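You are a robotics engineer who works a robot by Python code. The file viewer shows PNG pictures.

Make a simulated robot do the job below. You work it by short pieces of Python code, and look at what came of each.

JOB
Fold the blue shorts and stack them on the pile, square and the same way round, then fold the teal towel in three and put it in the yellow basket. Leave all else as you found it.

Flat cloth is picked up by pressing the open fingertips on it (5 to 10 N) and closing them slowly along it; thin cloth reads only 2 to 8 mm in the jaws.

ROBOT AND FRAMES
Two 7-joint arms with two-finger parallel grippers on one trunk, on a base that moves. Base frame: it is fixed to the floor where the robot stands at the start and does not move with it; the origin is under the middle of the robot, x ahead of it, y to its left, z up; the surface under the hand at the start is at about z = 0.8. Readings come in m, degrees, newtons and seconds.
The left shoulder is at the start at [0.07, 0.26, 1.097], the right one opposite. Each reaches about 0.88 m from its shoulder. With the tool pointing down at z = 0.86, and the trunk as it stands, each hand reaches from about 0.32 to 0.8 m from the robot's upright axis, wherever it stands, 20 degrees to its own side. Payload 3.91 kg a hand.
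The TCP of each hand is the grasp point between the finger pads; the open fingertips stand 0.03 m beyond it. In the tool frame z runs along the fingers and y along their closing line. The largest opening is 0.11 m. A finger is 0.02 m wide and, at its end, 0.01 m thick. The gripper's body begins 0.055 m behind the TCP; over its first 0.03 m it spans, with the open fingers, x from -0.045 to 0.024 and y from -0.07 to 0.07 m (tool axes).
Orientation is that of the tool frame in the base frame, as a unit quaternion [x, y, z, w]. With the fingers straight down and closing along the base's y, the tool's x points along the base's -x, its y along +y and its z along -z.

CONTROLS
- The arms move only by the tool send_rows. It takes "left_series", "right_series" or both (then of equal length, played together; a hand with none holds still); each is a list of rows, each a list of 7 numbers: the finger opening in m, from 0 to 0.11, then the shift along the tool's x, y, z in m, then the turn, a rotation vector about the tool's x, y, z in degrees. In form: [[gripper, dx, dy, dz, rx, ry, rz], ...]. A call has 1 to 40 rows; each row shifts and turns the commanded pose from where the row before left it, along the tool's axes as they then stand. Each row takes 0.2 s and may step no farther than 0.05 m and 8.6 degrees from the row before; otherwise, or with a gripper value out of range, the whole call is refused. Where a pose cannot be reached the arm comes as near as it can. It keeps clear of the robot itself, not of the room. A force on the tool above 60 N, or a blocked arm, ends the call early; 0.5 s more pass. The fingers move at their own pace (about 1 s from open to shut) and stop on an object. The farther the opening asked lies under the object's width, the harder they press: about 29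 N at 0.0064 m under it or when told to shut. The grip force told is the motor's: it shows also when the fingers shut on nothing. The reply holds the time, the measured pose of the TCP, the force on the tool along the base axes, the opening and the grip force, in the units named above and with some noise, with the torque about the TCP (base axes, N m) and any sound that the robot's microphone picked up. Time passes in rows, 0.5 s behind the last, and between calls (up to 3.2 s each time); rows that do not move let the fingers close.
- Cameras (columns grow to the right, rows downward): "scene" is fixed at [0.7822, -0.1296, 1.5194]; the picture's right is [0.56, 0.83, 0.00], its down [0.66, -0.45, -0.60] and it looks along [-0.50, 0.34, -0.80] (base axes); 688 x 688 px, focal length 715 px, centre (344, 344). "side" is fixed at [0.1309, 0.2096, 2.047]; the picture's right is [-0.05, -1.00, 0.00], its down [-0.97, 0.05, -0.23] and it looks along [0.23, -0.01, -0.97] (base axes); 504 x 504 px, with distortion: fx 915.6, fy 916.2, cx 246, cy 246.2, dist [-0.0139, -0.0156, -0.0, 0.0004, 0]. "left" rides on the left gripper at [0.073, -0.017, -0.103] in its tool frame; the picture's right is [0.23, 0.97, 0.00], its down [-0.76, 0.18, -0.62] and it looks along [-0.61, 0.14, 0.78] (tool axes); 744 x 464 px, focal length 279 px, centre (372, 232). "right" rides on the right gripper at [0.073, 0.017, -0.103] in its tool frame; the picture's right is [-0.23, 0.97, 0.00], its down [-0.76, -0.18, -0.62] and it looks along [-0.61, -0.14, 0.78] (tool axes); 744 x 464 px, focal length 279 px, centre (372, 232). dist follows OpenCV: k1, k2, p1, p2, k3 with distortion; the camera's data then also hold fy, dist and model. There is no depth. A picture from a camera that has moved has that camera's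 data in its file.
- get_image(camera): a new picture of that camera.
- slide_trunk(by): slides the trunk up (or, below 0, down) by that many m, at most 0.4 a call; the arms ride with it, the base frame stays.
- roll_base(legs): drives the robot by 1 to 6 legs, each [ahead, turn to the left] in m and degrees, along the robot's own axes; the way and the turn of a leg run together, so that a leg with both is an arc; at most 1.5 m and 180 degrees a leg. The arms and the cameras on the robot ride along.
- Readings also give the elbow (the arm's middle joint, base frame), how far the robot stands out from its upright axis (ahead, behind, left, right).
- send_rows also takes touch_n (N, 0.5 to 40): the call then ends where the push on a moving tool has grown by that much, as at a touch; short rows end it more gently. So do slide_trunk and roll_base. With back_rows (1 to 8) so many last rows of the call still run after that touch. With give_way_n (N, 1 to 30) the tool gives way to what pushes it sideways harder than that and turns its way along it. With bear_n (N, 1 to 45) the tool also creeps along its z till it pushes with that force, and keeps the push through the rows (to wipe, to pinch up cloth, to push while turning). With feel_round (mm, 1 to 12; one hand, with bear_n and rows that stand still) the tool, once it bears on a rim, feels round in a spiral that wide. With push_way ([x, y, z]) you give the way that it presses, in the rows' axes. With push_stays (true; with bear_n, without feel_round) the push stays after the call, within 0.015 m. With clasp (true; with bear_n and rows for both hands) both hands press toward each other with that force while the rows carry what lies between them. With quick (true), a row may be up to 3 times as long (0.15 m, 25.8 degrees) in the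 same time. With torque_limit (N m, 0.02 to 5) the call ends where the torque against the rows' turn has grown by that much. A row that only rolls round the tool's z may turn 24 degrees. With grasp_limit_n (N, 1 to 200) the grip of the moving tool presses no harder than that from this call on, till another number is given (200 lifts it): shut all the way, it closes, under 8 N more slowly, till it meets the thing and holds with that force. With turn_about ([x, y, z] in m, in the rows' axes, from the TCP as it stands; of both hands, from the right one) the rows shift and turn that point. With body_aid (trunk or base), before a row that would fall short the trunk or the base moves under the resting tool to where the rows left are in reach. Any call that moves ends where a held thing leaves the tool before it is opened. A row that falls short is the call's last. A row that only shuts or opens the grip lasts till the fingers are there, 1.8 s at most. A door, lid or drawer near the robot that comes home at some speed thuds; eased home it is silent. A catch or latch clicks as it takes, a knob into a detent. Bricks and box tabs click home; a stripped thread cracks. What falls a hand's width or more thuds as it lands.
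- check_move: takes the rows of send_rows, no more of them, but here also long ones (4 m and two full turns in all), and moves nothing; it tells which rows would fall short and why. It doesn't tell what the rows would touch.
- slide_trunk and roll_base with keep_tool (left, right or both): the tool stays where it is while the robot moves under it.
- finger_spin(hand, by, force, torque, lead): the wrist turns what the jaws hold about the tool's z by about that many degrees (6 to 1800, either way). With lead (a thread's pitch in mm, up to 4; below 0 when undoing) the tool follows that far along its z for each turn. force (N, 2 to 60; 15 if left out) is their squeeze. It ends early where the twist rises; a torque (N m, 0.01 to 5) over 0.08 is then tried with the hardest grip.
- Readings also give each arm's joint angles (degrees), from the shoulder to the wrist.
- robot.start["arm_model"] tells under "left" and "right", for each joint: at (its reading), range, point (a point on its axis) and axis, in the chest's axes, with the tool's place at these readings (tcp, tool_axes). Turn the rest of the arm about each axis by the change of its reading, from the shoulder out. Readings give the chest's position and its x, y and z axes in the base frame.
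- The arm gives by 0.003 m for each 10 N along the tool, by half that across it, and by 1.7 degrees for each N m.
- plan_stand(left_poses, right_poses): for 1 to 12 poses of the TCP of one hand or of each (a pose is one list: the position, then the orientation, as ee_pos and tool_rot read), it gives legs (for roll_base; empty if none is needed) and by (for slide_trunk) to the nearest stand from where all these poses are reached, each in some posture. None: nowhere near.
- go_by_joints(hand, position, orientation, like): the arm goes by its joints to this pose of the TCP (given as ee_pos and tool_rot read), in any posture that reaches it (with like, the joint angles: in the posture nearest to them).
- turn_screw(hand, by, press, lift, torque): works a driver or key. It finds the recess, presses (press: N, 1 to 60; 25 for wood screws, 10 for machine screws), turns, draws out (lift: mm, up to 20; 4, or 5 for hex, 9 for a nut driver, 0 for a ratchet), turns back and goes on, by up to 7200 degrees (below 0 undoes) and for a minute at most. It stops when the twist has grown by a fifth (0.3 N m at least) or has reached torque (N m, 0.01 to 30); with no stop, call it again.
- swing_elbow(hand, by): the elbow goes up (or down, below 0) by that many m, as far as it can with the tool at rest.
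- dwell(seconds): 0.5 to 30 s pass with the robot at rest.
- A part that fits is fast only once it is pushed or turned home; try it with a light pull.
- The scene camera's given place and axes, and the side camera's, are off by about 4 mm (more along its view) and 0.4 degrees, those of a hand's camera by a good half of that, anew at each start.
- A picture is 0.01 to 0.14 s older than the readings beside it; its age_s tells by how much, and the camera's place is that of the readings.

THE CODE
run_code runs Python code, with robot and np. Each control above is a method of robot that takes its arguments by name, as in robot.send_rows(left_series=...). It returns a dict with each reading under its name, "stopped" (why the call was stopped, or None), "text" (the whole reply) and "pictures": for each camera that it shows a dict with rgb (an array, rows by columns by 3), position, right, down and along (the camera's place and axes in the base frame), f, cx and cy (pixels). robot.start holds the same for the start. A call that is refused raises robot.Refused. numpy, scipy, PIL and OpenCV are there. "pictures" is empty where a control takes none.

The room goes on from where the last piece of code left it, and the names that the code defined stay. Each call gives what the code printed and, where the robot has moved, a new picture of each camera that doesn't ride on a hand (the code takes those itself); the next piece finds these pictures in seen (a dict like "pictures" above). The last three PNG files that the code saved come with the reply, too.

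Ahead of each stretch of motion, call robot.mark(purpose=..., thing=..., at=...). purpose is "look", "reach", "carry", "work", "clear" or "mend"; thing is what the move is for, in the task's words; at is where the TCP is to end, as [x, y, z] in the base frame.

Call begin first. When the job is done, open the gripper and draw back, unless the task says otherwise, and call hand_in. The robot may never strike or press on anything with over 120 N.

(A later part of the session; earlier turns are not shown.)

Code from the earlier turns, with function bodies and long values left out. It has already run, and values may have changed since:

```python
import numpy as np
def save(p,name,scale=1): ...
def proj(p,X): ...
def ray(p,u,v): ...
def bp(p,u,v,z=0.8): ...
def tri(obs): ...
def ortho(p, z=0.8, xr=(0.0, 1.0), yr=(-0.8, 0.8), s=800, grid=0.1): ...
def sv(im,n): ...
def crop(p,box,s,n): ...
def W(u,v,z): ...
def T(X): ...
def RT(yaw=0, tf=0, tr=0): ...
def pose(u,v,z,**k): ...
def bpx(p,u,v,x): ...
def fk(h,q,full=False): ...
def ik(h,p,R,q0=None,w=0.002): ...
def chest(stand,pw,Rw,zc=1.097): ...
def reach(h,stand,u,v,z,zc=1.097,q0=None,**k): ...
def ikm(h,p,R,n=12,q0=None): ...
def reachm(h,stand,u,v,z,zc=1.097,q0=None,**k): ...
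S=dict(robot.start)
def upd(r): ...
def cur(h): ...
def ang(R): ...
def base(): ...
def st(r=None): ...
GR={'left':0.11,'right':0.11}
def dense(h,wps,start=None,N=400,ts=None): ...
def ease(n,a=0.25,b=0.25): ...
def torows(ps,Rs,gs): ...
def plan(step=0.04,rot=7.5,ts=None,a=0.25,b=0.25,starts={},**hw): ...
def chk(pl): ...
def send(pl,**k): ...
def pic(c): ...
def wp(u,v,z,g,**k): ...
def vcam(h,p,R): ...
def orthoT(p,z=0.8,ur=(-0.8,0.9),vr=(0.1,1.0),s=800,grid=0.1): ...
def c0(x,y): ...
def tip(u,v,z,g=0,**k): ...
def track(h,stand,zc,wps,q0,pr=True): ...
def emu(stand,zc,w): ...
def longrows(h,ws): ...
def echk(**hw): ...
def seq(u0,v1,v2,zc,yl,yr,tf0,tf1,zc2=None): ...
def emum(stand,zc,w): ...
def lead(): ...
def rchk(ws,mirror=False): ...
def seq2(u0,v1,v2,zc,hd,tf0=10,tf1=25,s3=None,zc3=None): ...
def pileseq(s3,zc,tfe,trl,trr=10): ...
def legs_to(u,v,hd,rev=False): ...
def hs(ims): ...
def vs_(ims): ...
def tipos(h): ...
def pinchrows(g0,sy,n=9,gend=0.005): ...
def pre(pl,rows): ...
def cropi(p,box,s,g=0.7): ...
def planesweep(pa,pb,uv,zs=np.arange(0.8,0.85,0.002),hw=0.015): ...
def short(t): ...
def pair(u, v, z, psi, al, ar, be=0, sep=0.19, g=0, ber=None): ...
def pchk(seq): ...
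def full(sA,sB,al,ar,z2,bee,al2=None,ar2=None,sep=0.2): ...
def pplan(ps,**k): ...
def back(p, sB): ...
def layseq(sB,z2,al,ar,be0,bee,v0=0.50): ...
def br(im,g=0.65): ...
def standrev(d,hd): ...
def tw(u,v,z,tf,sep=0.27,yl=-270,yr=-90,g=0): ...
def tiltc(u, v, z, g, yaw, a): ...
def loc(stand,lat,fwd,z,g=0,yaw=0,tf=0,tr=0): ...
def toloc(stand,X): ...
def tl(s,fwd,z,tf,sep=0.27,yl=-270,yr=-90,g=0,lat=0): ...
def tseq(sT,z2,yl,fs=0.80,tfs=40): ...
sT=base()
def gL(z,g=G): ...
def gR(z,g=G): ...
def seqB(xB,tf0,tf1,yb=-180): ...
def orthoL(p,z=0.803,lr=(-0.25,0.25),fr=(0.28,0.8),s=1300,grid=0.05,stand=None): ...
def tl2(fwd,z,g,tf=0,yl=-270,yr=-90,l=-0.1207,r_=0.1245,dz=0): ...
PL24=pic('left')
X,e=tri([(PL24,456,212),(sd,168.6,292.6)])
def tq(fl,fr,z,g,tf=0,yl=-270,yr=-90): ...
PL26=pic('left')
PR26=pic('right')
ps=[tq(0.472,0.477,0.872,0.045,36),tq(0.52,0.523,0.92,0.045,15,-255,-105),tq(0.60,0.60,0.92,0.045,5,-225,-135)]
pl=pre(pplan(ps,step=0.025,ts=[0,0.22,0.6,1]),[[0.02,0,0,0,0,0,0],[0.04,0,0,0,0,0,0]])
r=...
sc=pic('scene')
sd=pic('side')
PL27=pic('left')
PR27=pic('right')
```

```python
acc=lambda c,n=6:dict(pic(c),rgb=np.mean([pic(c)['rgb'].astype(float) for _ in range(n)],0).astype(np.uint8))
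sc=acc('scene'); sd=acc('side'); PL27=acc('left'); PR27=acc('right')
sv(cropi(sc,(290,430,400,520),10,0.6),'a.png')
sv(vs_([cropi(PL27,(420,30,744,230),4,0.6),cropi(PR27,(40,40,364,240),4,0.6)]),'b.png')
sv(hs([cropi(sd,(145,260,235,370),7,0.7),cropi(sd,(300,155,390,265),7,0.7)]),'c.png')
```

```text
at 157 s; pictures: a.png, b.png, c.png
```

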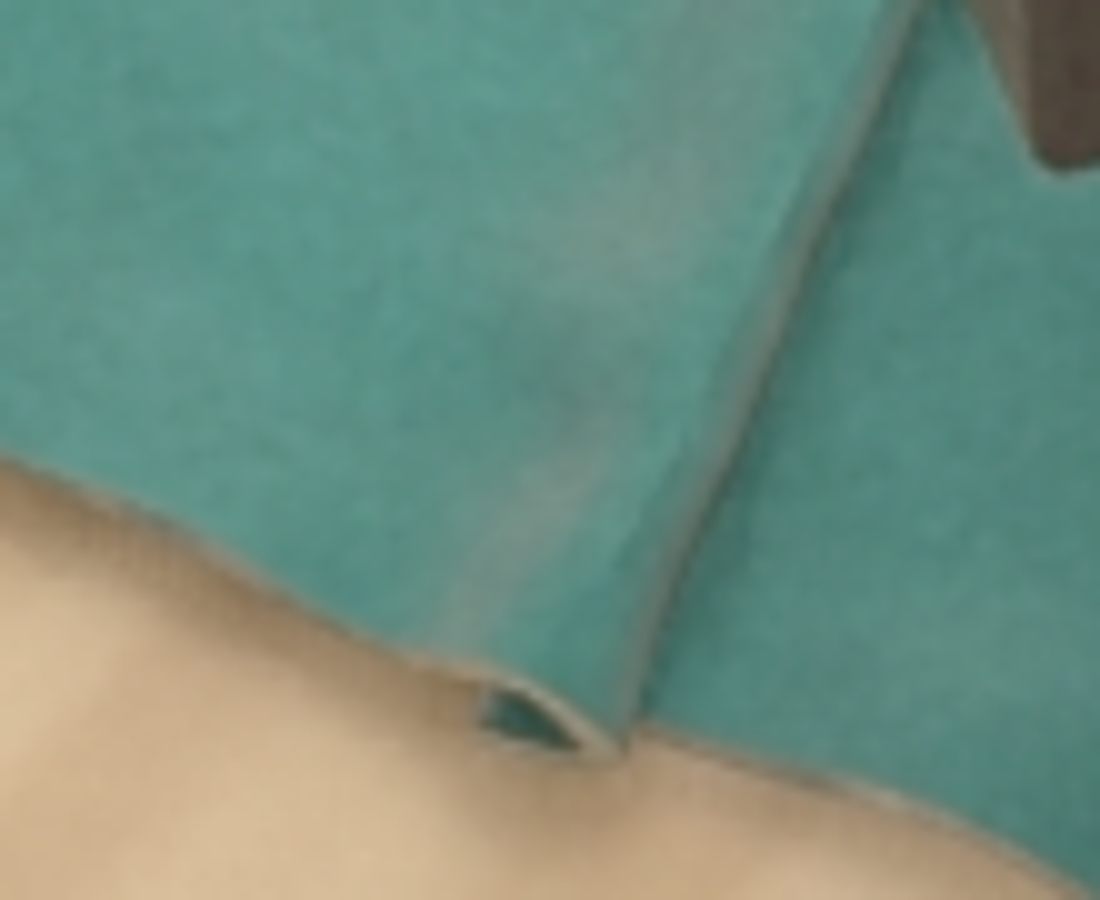

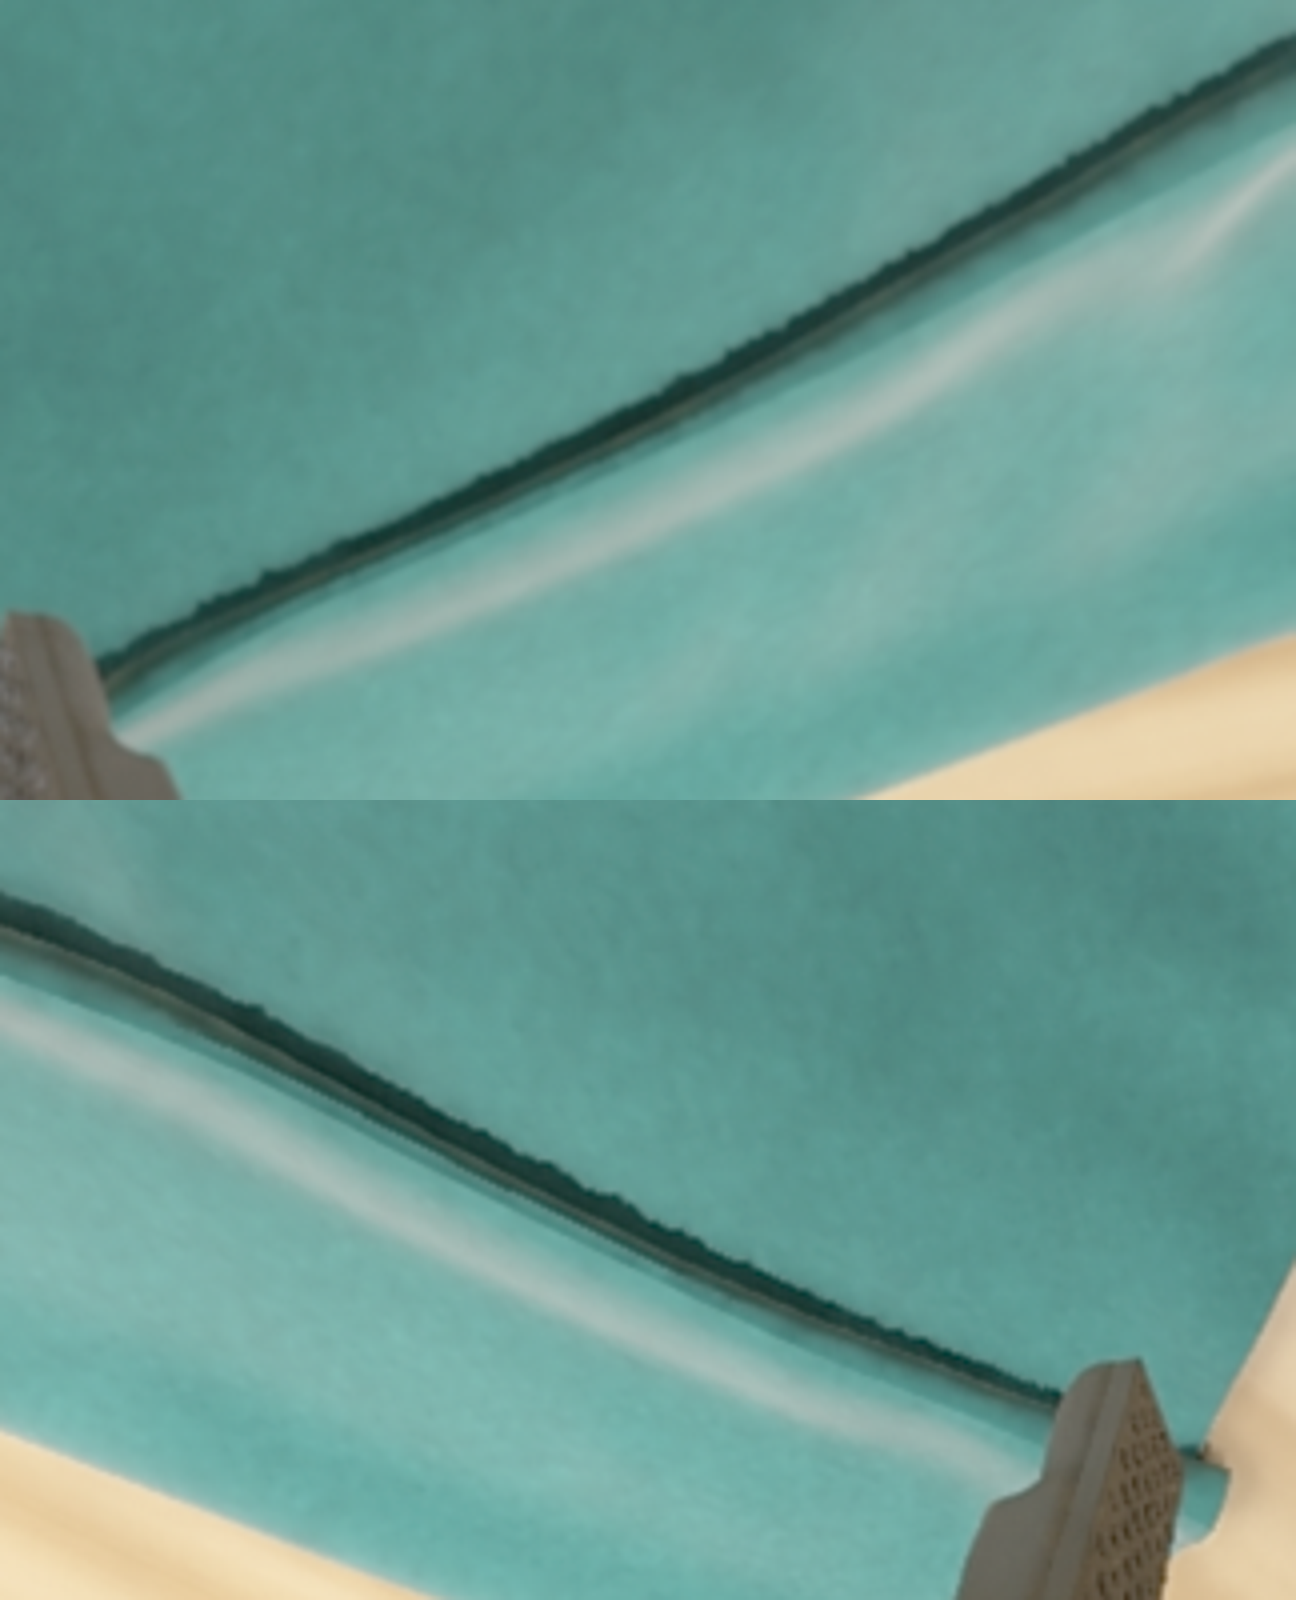

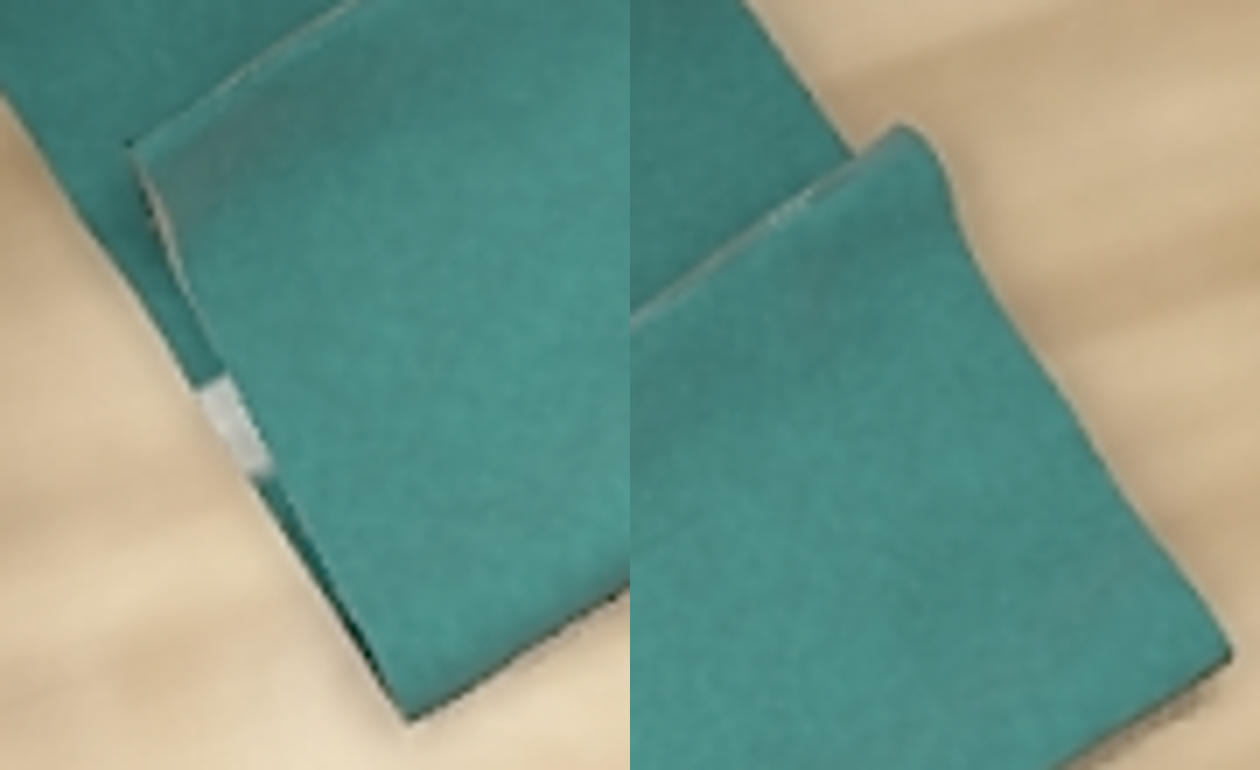

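```python
def bplat(p,u,v,lat):
    o=toloc(sT,p['position']); d=toloc(sT,p['position']+ray(p,u,v))-o; return o+d*(lat-o[0])/d[0]
for lat in[0.158,0.163]:
    print(lat,[np.round(bplat(sc,290+x/10,430+y/10,lat)[1:],3) for x,y in[(0,455),(200,540),(410,660),(480,668),(550,700),(620,750),(560,755),(485,722)]])
# stereo of the nose line between the two hand cameras
def nose(p,z):
    im=orthoL(p,z=z,lr=(-0.16,0.18),fr=(0.45,0.57),s=3000,grid=0.02); return br(im,0.7)
sv(vs_([nose(p,0.812) for p in[PL27,PR27,sd]]),'a.png')
print(toloc(sT,PL27['position']),toloc(sT,PR27['position']),toloc(sT,sd['position']),toloc(sT,sc['position']))
```

```text
0.158 [array([0.445, 0.797]), array([0.471, 0.801]), array([0.497, 0.797]), array([0.506, 0.803]), array([0.515, 0.804]), array([0.523, 0.8  ]), array([0.516, 0.791]), array([0.506, 0.79 ])]
0.163 [array([0.449, 0.809]), array([0.474, 0.813]), array([0.5  , 0.809]), array([0.509, 0.816]), array([0.517, 0.816]), array([0.526, 0.813]), array([0.518, 0.804]), array([0.509, 0.803])]
[-0.07276154  0.65088764  1.0577    ] [0.09654427 0.65325895 1.0577    ] [-0.15406246  0.2499271   2.047     ] [0.44901468 0.66890954 1.5194    ]
at 157 s; pictures: a.png
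```

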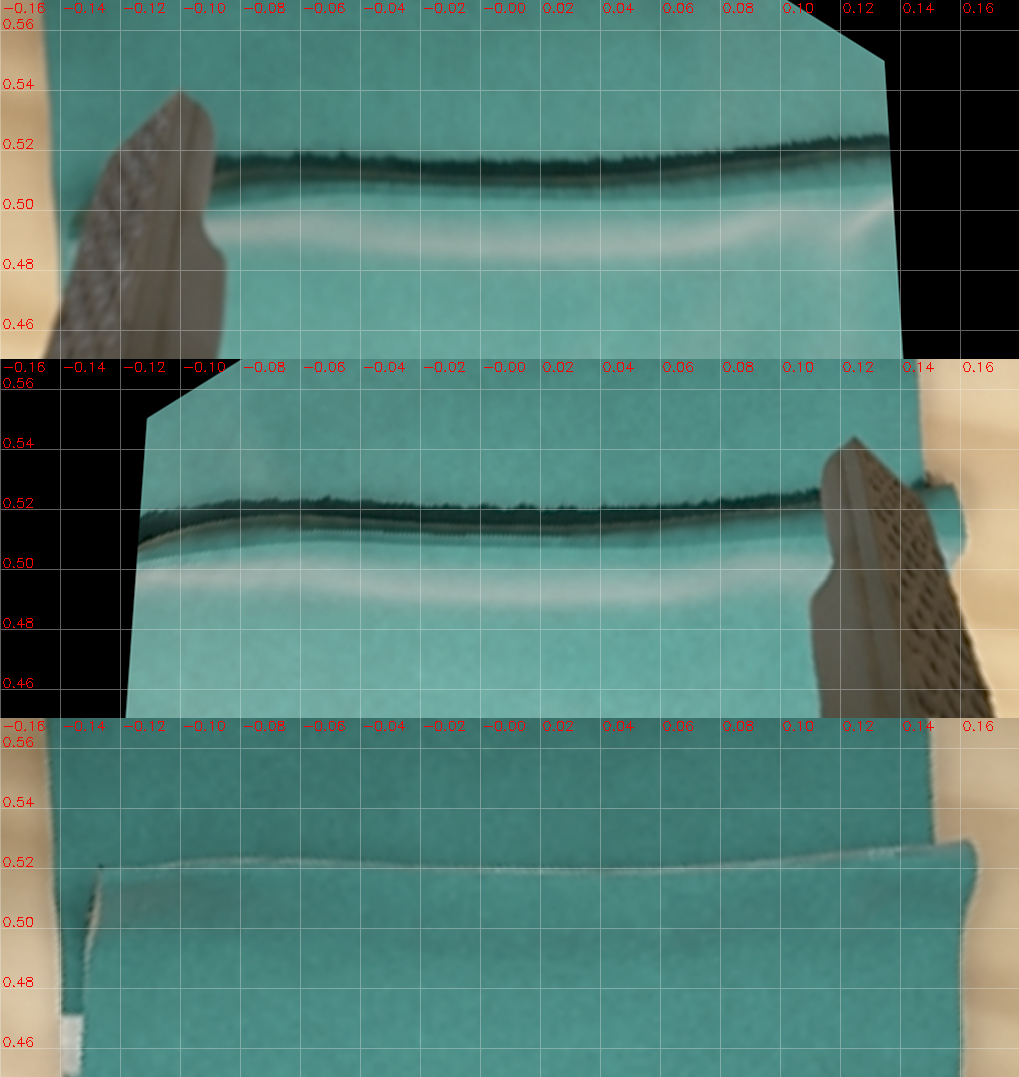

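```python
ps=[tq(0.53,0.535,0.885,0.045,2,-258,-102),tq(0.503,0.511,0.84,0.045),tq(0.503,0.511,0.816,0.045)]
pl=pplan(ps,step=0.022,b=0.4); r=chk(pl)
if 'every row' in r['text']:
    robot.mark(purpose='mend',thing='teal towel, edge curled under',at=list(ps[-1][0][0]))
    r=send(pl); st(r)
    r=send(dict(left_series=pinchrows(0.045,0,n=5,gend=0.008),right_series=pinchrows(0.045,0,n=5,gend=0.008))); st(r)
    if min(S['left_width'],S['right_width'])>0.003:
        ps=[tq(0.488,0.494,0.845,0,3),tq(0.425,0.429,0.90,0,12)]
        pl=pplan(ps,step=0.02); r=chk(pl)
        if 'every row' in r['text']:
            robot.mark(purpose='mend',thing='teal towel, edge curled under',at=list(ps[-1][0][0]))
            r=send(pl); st(r); print([np.round(toloc(sT,W(*tipos(h))),4) for h in['left','right']])
sc=acc('scene',3); sd=pic('side')
PL28=pic('left'); PR28=pic('right'); sv(hs([cropi(PL28,(230,0,520,290),2.4,0.9),cropi(PR28,(230,0,520,290),2.4,0.9)]),'a.png')
sv(cropi(sc,(200,230,480,500),4,0.6),'b.png')
```

```text
12 rows: every row is in reach
stopped: None
left [-0.1778  0.4386  0.8467] {'tf': 0.1, 'tr': -0.1, 'yaw': 102.1} w 0.0458 gf 0.0 F [-0.2, -0.1, 0.3] q [97.5, 9.6, -126.3, 97.1, -54.6, 3.3, -93.8]
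right [0.0626 0.4978 0.8458] {'tf': 0.1, 'tr': 0.1, 'yaw': -78.0} w 0.0454 gf 0.0 F [0.0, 0.1, 0.1] q [97.3, 12.2, -126.4, 96.5, -54.7, 3.3, -97.0]
base [ 0.0363 -0.0297 12.    ] chest z 1.2157 t 160.0
stopped: None
left [-0.1785  0.4389  0.8469] {'tf': -0.1, 'tr': -0.1, 'yaw': 102.0} w 0.007 gf 2.3 F [-0.2, -0.2, 0.0] q [97.6, 9.7, -126.3, 97.1, -54.5, 3.3, -93.9]
right [0.0625 0.4988 0.8458] {'tf': 0.1, 'tr': 0.1, 'yaw': -78.0} w 0.0043 gf 24.2 F [-0.2, 0.2, 0.2] q [97.3, 12.2, -126.4, 96.4, -54.7, 3.4, -97.2]
base [ 0.0363 -0.0297 12.    ] chest z 1.2157 t 167.6
8 rows: every row is in reach
stopped: None
left [-0.1603  0.357   0.9288] {'tf': 11.6, 'tr': -2.4, 'yaw': 102.1} w 0.0048 gf 28.5 F [0.0, 0.0, 0.1] q [108.1, 9.6, -120.9, 128.6, -62.2, -12.9, -65.8]
right [0.082  0.412  0.9298] {'tf': 11.5, 'tr': -2.7, 'yaw': -78.1} w 0.0043 gf 23.6 F [0.1, 0.5, 0.0] q [108.1, 13.6, -121.4, 129.8, -62.2, -13.7, -68.8]
base [ 0.0363 -0.0296 12.    ] chest z 1.2157 t 169.7
[array([-0.1118,  0.4253,  0.8994]), array([0.1364, 0.4286, 0.9004])]
at 170 s; pictures: scene, side, a.png, b.png
```

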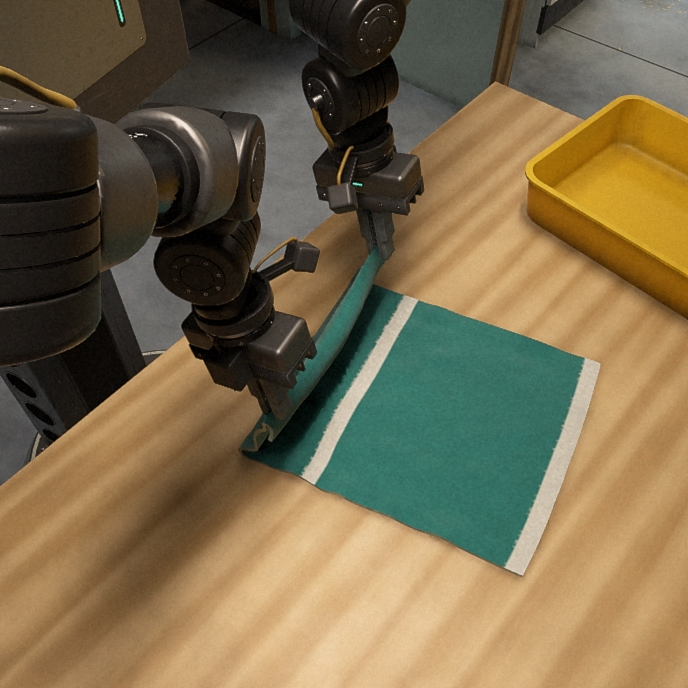

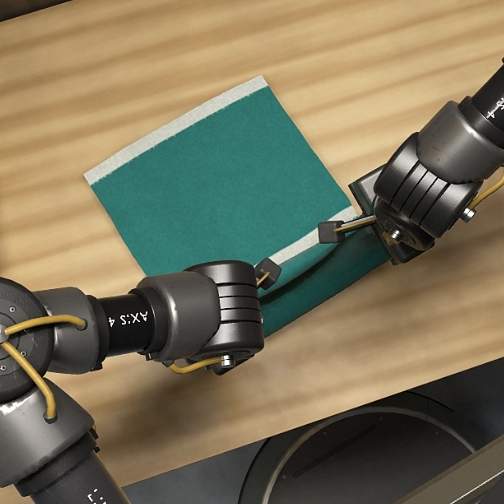

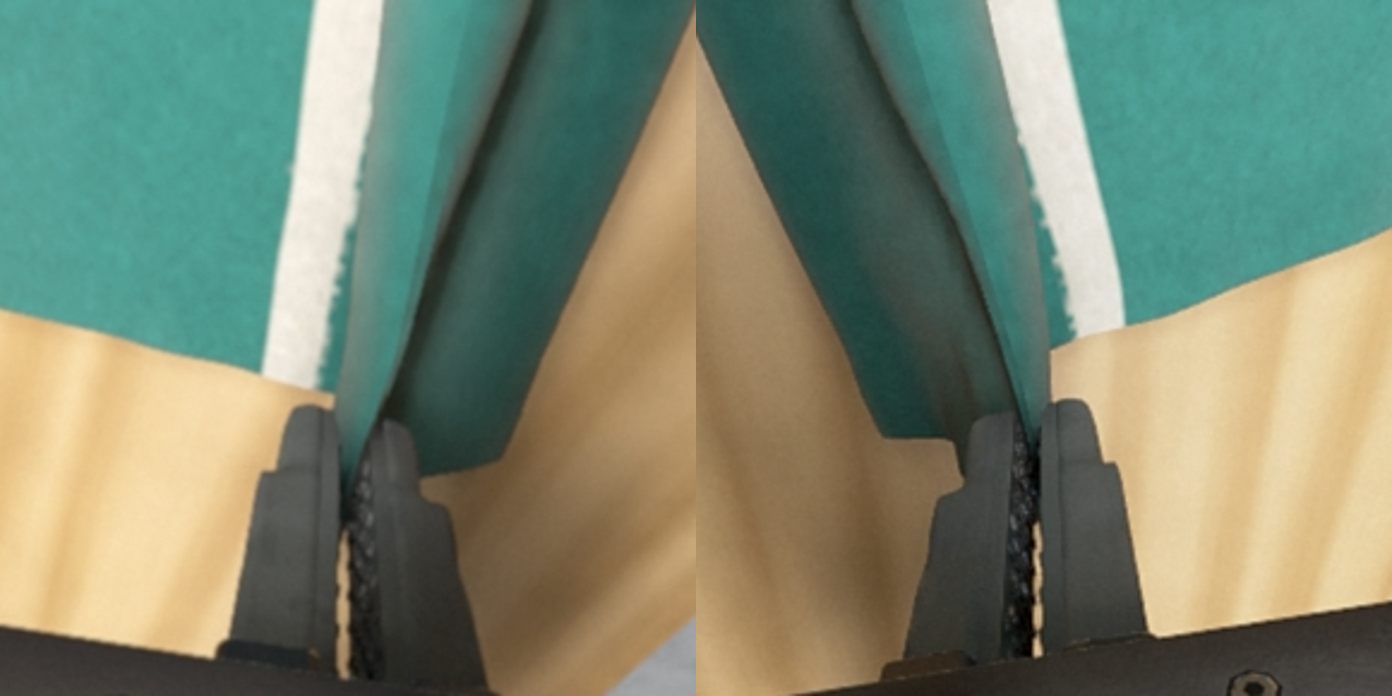

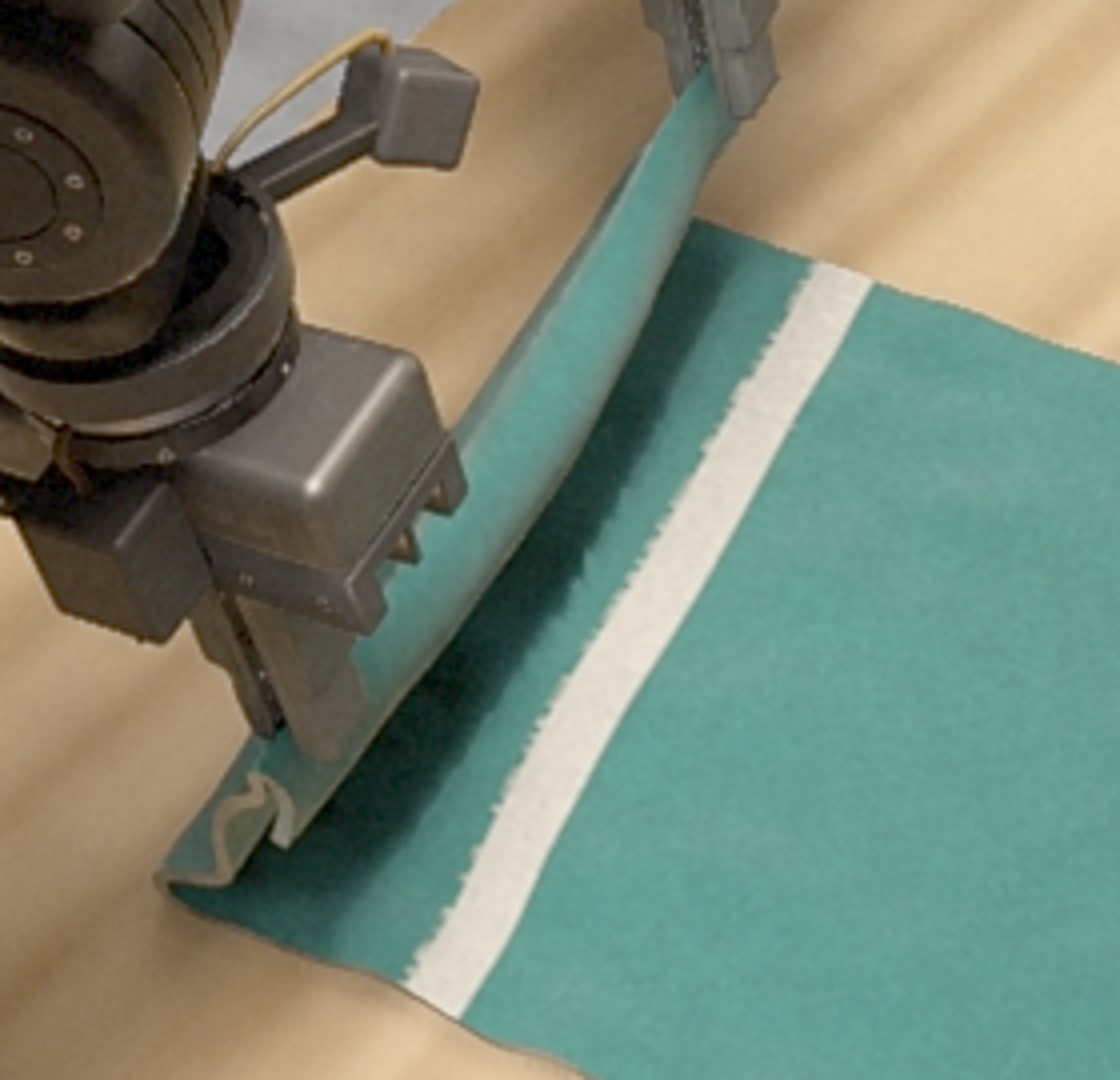

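```python
ps=[tq(0.468,0.471,0.876,0,32),tq(0.508,0.511,0.838,0,48),tq(0.503,0.506,0.826,0,47),tq(0.488,0.491,0.818,0,38)]
pl=pplan(ps,step=0.014,rot=6,ts=[0,0.35,0.68,0.82,1],b=0.3); r=chk(pl)
if 'every row' in r['text']:
    robot.mark(purpose='mend',thing='teal towel, lay the edge out flat',at=list(ps[-1][0][0]))
    r=send(pl); st(r); print([np.round(toloc(sT,W(*tipos(h))),4) for h in['left','right']])
sc=acc('scene',3); sd=pic('side')
PL28=pic('left'); PR28=pic('right'); sv(hs([cropi(PL28,(230,0,520,290),2.4,0.9),cropi(PR28,(230,0,520,290),2.4,0.9)]),'a.png')
sv(cropi(sc,(220,270,480,530),4,0.6),'b.png')
```

```text
18 rows: every row is in reach
stopped: None
left [-0.1705  0.4062  0.8426] {'tf': 37.3, 'tr': -7.4, 'yaw': 101.9} w 0.0048 gf 29.2 F [0.1, 0.2, 0.3] q [95.5, -4.7, -138.5, 121.2, -68.5, -50.5, -49.6]
right [0.0705 0.4609 0.8419] {'tf': 37.2, 'tr': -7.4, 'yaw': -78.0} w 0.0041 gf 24.2 F [0.4, 0.5, 0.8] q [94.6, 0.5, -137.5, 122.2, -67.8, -52.9, -54.4]
base [ 0.0363 -0.0296 12.    ] chest z 1.2156 t 174.7
[array([-0.1117,  0.488 ,  0.819 ]), array([0.1354, 0.4913, 0.8183])]
at 175 s; pictures: scene, side, a.png, b.png
```

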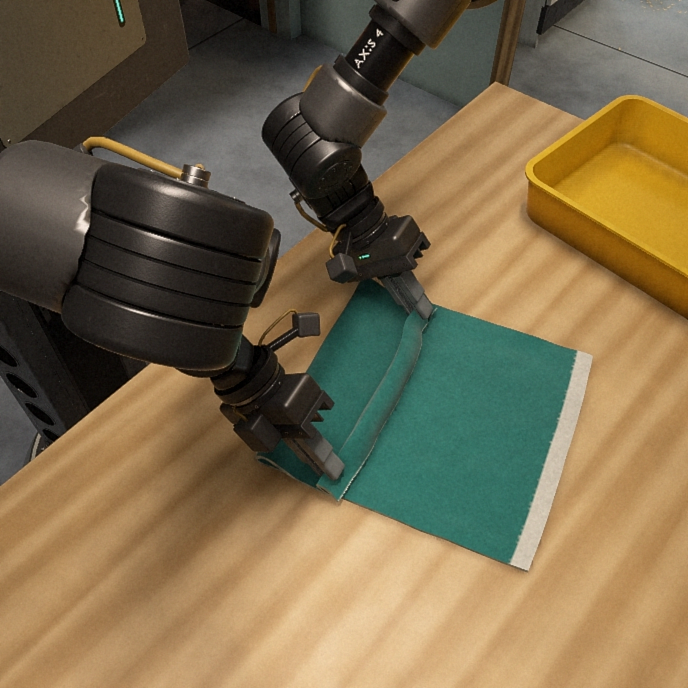

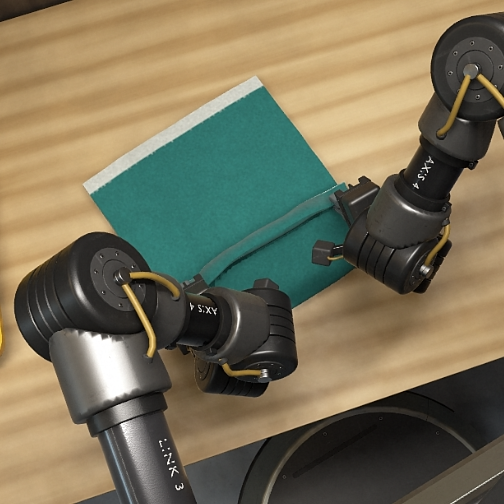

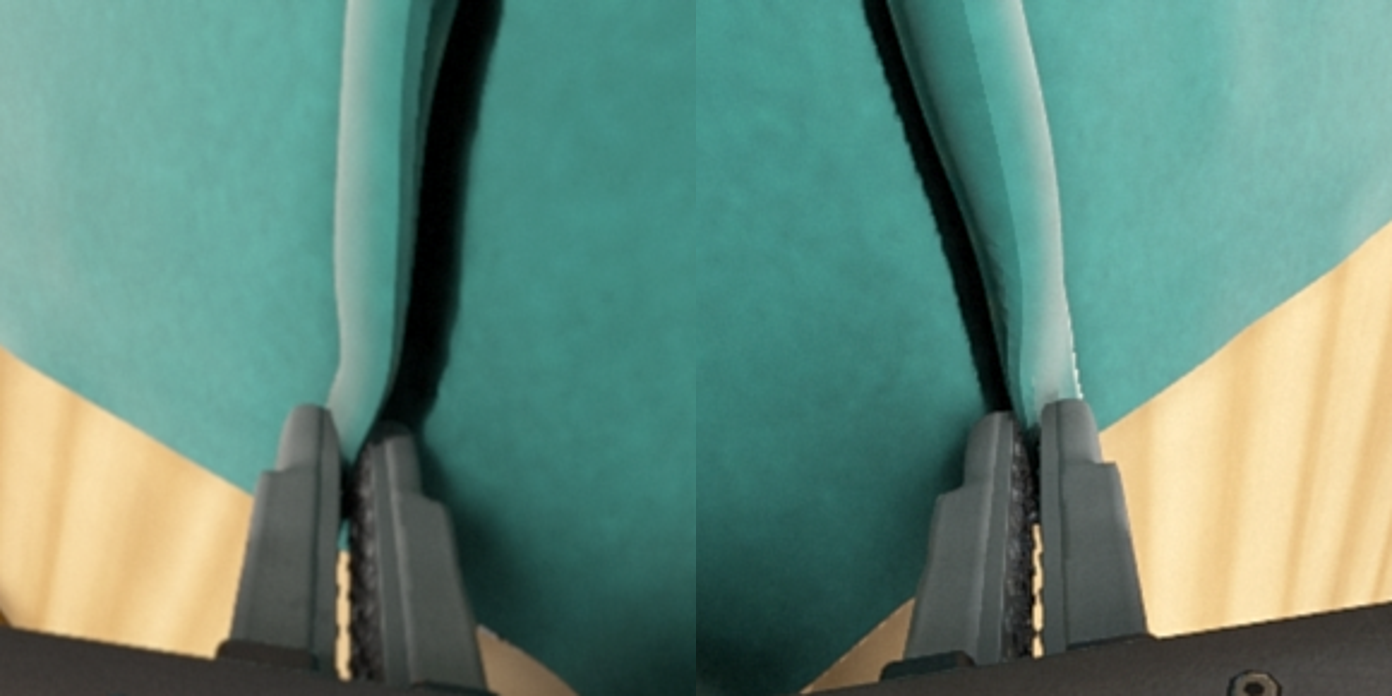

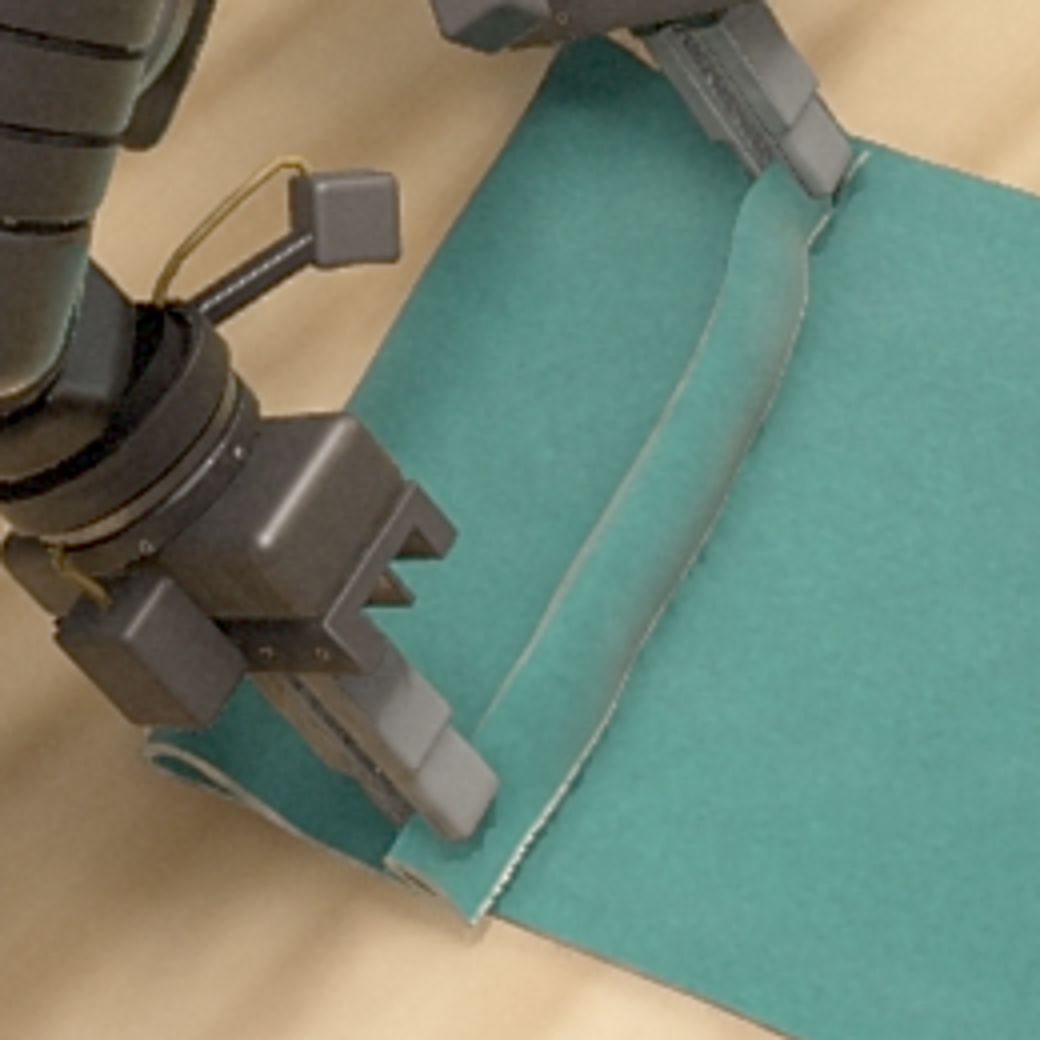

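```python
import inspect
pL=acc('left',4); pR=acc('right',4); pS=acc('scene',6); pD=acc('side',6)
sv(hs([cropi(pL,(0,0,744,464),1.2),cropi(pR,(0,0,744,464),1.2)]) if False else np.vstack([cropi(pL,(0,0,744,464),1.4),cropi(pR,(0,0,744,464),1.4)]),'a.png')
sv(cropi(pS,(0,0,688,688),1.5),'b.png')
sv(cropi(pD,(0,0,504,504),2),'c.png')
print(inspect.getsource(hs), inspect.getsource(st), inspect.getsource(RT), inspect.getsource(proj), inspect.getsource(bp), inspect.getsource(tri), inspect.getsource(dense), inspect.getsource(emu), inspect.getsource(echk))
for h in ['left','right']:
    p,R=cur(h); print(h,toloc(sT,p+0.03*R.as_matrix()[:,2]))
```

```text
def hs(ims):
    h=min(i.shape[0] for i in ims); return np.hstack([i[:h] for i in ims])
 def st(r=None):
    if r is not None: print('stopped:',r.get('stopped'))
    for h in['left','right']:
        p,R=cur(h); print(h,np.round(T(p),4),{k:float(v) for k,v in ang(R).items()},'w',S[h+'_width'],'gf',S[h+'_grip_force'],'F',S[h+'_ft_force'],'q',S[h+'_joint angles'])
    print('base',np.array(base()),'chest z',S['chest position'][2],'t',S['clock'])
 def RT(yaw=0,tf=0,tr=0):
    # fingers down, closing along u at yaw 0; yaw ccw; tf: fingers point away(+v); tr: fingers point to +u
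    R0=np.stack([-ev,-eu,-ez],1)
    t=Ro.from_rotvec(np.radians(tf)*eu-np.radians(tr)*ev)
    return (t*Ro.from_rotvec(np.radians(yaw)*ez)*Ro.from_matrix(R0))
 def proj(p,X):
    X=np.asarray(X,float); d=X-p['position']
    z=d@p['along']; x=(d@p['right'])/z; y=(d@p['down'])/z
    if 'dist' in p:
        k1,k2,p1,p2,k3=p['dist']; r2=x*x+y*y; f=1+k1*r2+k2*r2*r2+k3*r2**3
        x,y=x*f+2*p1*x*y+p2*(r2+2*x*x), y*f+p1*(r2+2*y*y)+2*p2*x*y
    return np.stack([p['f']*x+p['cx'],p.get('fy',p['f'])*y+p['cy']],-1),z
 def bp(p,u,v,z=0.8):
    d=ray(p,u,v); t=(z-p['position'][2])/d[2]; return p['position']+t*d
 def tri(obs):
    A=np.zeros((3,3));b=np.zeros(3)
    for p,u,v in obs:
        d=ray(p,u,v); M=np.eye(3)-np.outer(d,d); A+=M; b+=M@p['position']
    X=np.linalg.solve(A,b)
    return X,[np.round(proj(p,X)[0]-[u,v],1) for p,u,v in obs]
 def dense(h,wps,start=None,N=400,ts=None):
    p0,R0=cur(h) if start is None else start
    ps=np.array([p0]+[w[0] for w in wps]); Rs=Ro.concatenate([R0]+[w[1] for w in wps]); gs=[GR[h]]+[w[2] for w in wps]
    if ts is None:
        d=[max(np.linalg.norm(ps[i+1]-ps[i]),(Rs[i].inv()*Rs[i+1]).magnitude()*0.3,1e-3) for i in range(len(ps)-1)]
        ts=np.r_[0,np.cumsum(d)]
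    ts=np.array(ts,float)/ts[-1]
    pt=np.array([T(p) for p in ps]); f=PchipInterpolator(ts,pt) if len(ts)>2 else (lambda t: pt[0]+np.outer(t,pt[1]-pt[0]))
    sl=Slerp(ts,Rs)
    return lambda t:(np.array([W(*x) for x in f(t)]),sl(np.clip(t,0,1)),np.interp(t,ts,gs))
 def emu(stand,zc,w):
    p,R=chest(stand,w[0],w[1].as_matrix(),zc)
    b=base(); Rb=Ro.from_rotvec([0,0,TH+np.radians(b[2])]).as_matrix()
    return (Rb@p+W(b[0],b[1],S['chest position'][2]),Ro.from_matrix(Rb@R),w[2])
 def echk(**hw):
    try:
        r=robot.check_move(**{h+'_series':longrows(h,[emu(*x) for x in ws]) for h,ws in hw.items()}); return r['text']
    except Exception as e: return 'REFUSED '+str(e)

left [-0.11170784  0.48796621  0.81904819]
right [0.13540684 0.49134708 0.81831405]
at 175 s; pictures: a.png, b.png, c.png
```

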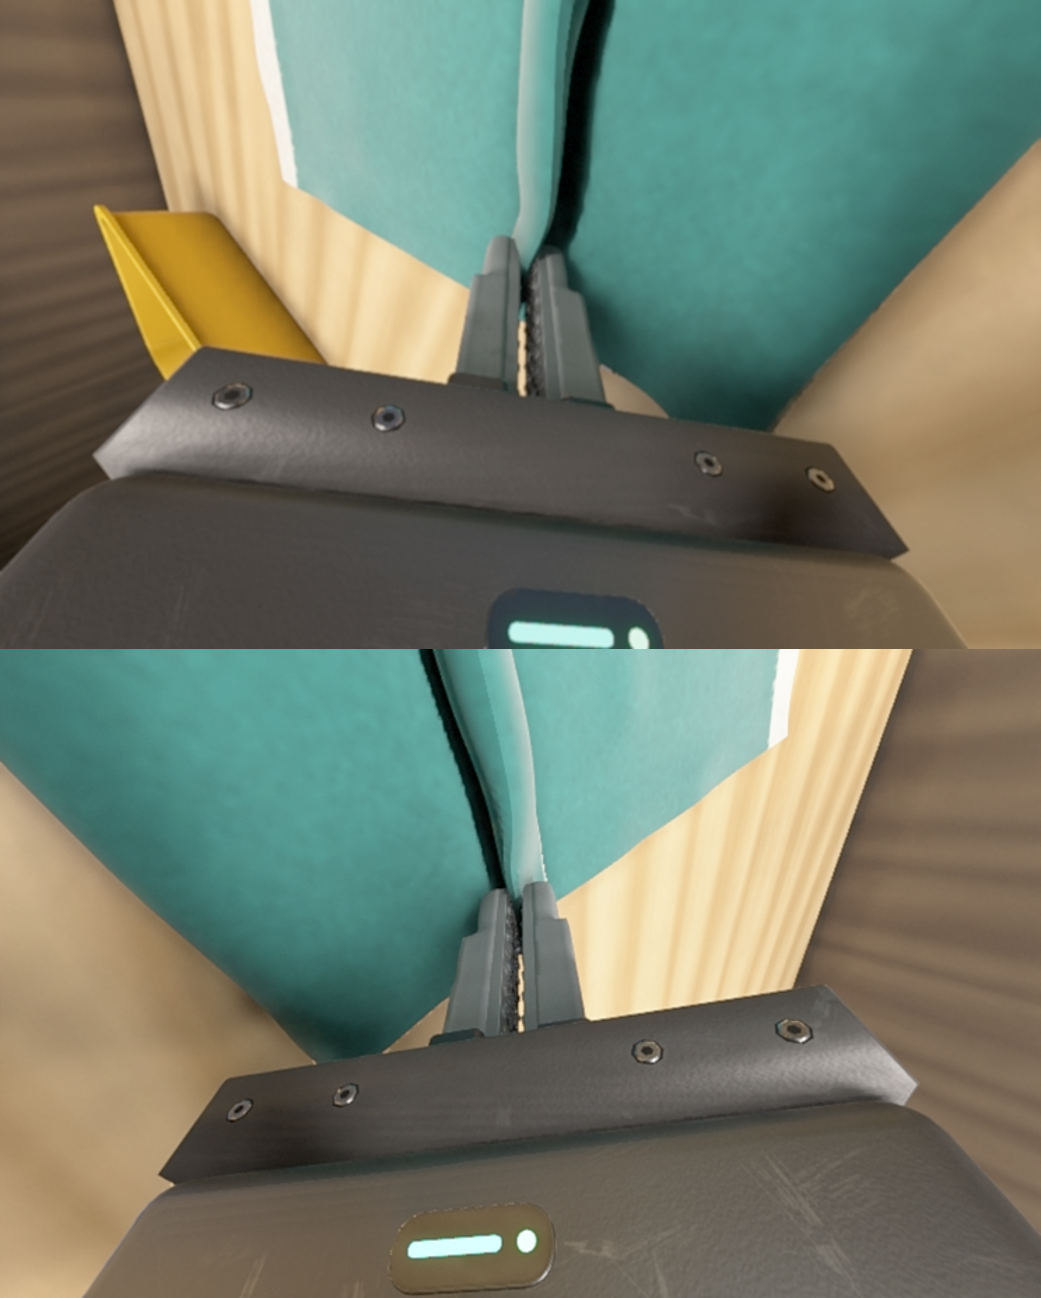

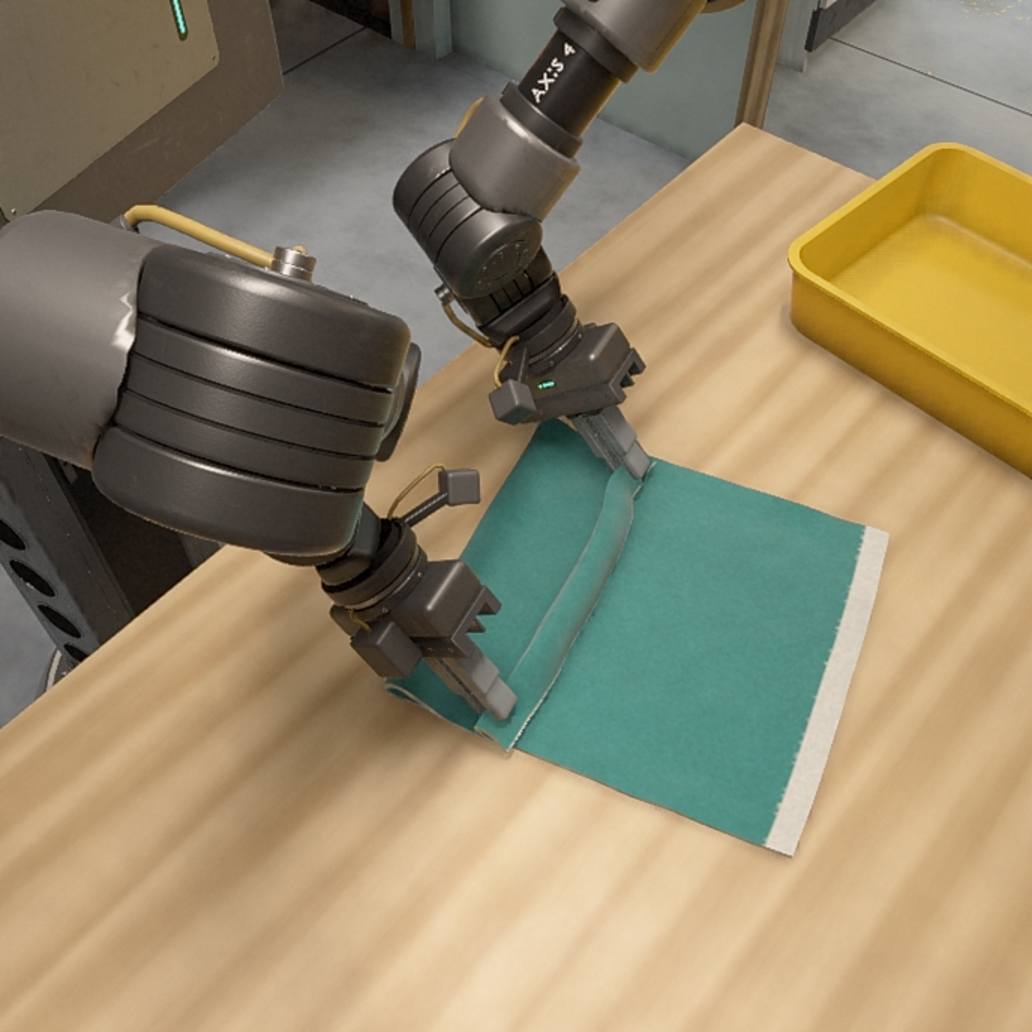

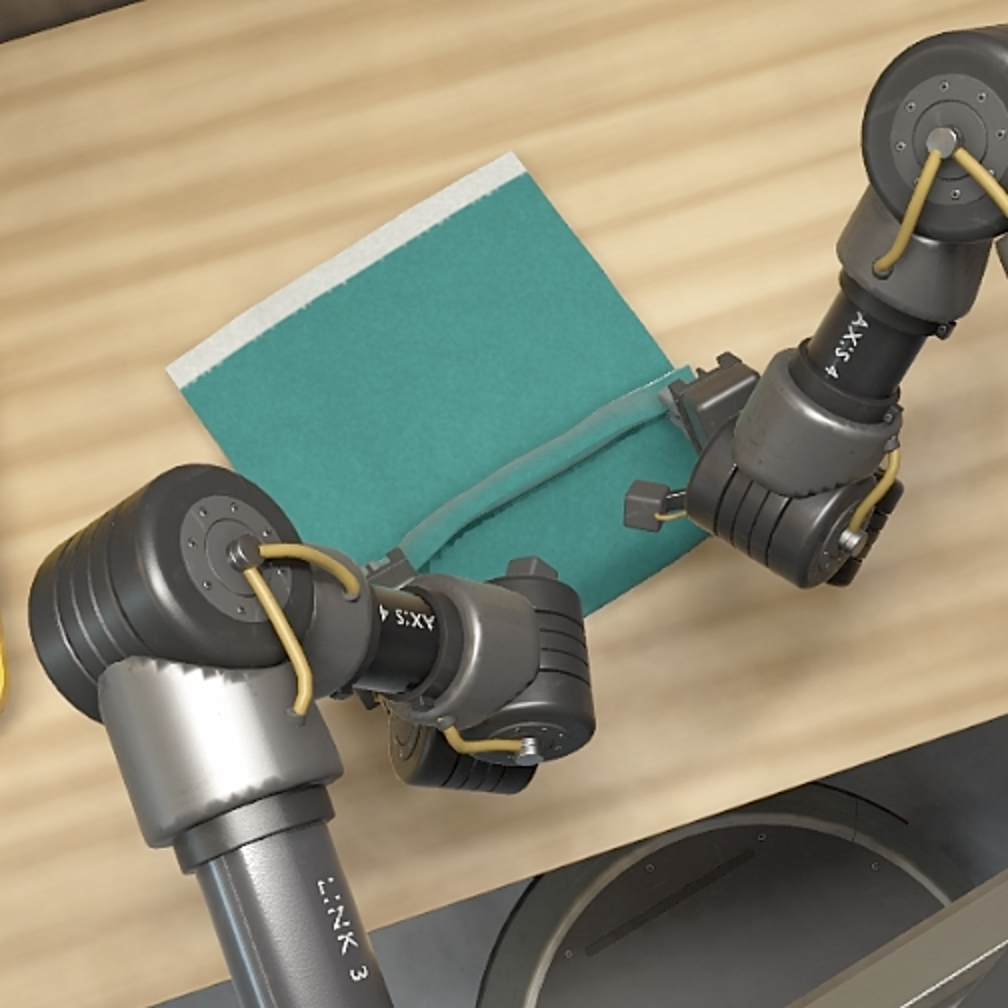

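```python
pS=acc('scene',12)
sv(cropi(pS,(240,400,400,530),6.5),'a.png')
sv(cropi(pS,(320,260,470,450),5.5),'b.png')
sv(orthoL(pD,z=0.808,lr=(-0.22,0.22),fr=(0.33,0.77),s=2200),'c.png')
```

```text
at 175 s; pictures: a.png, b.png, c.png
```

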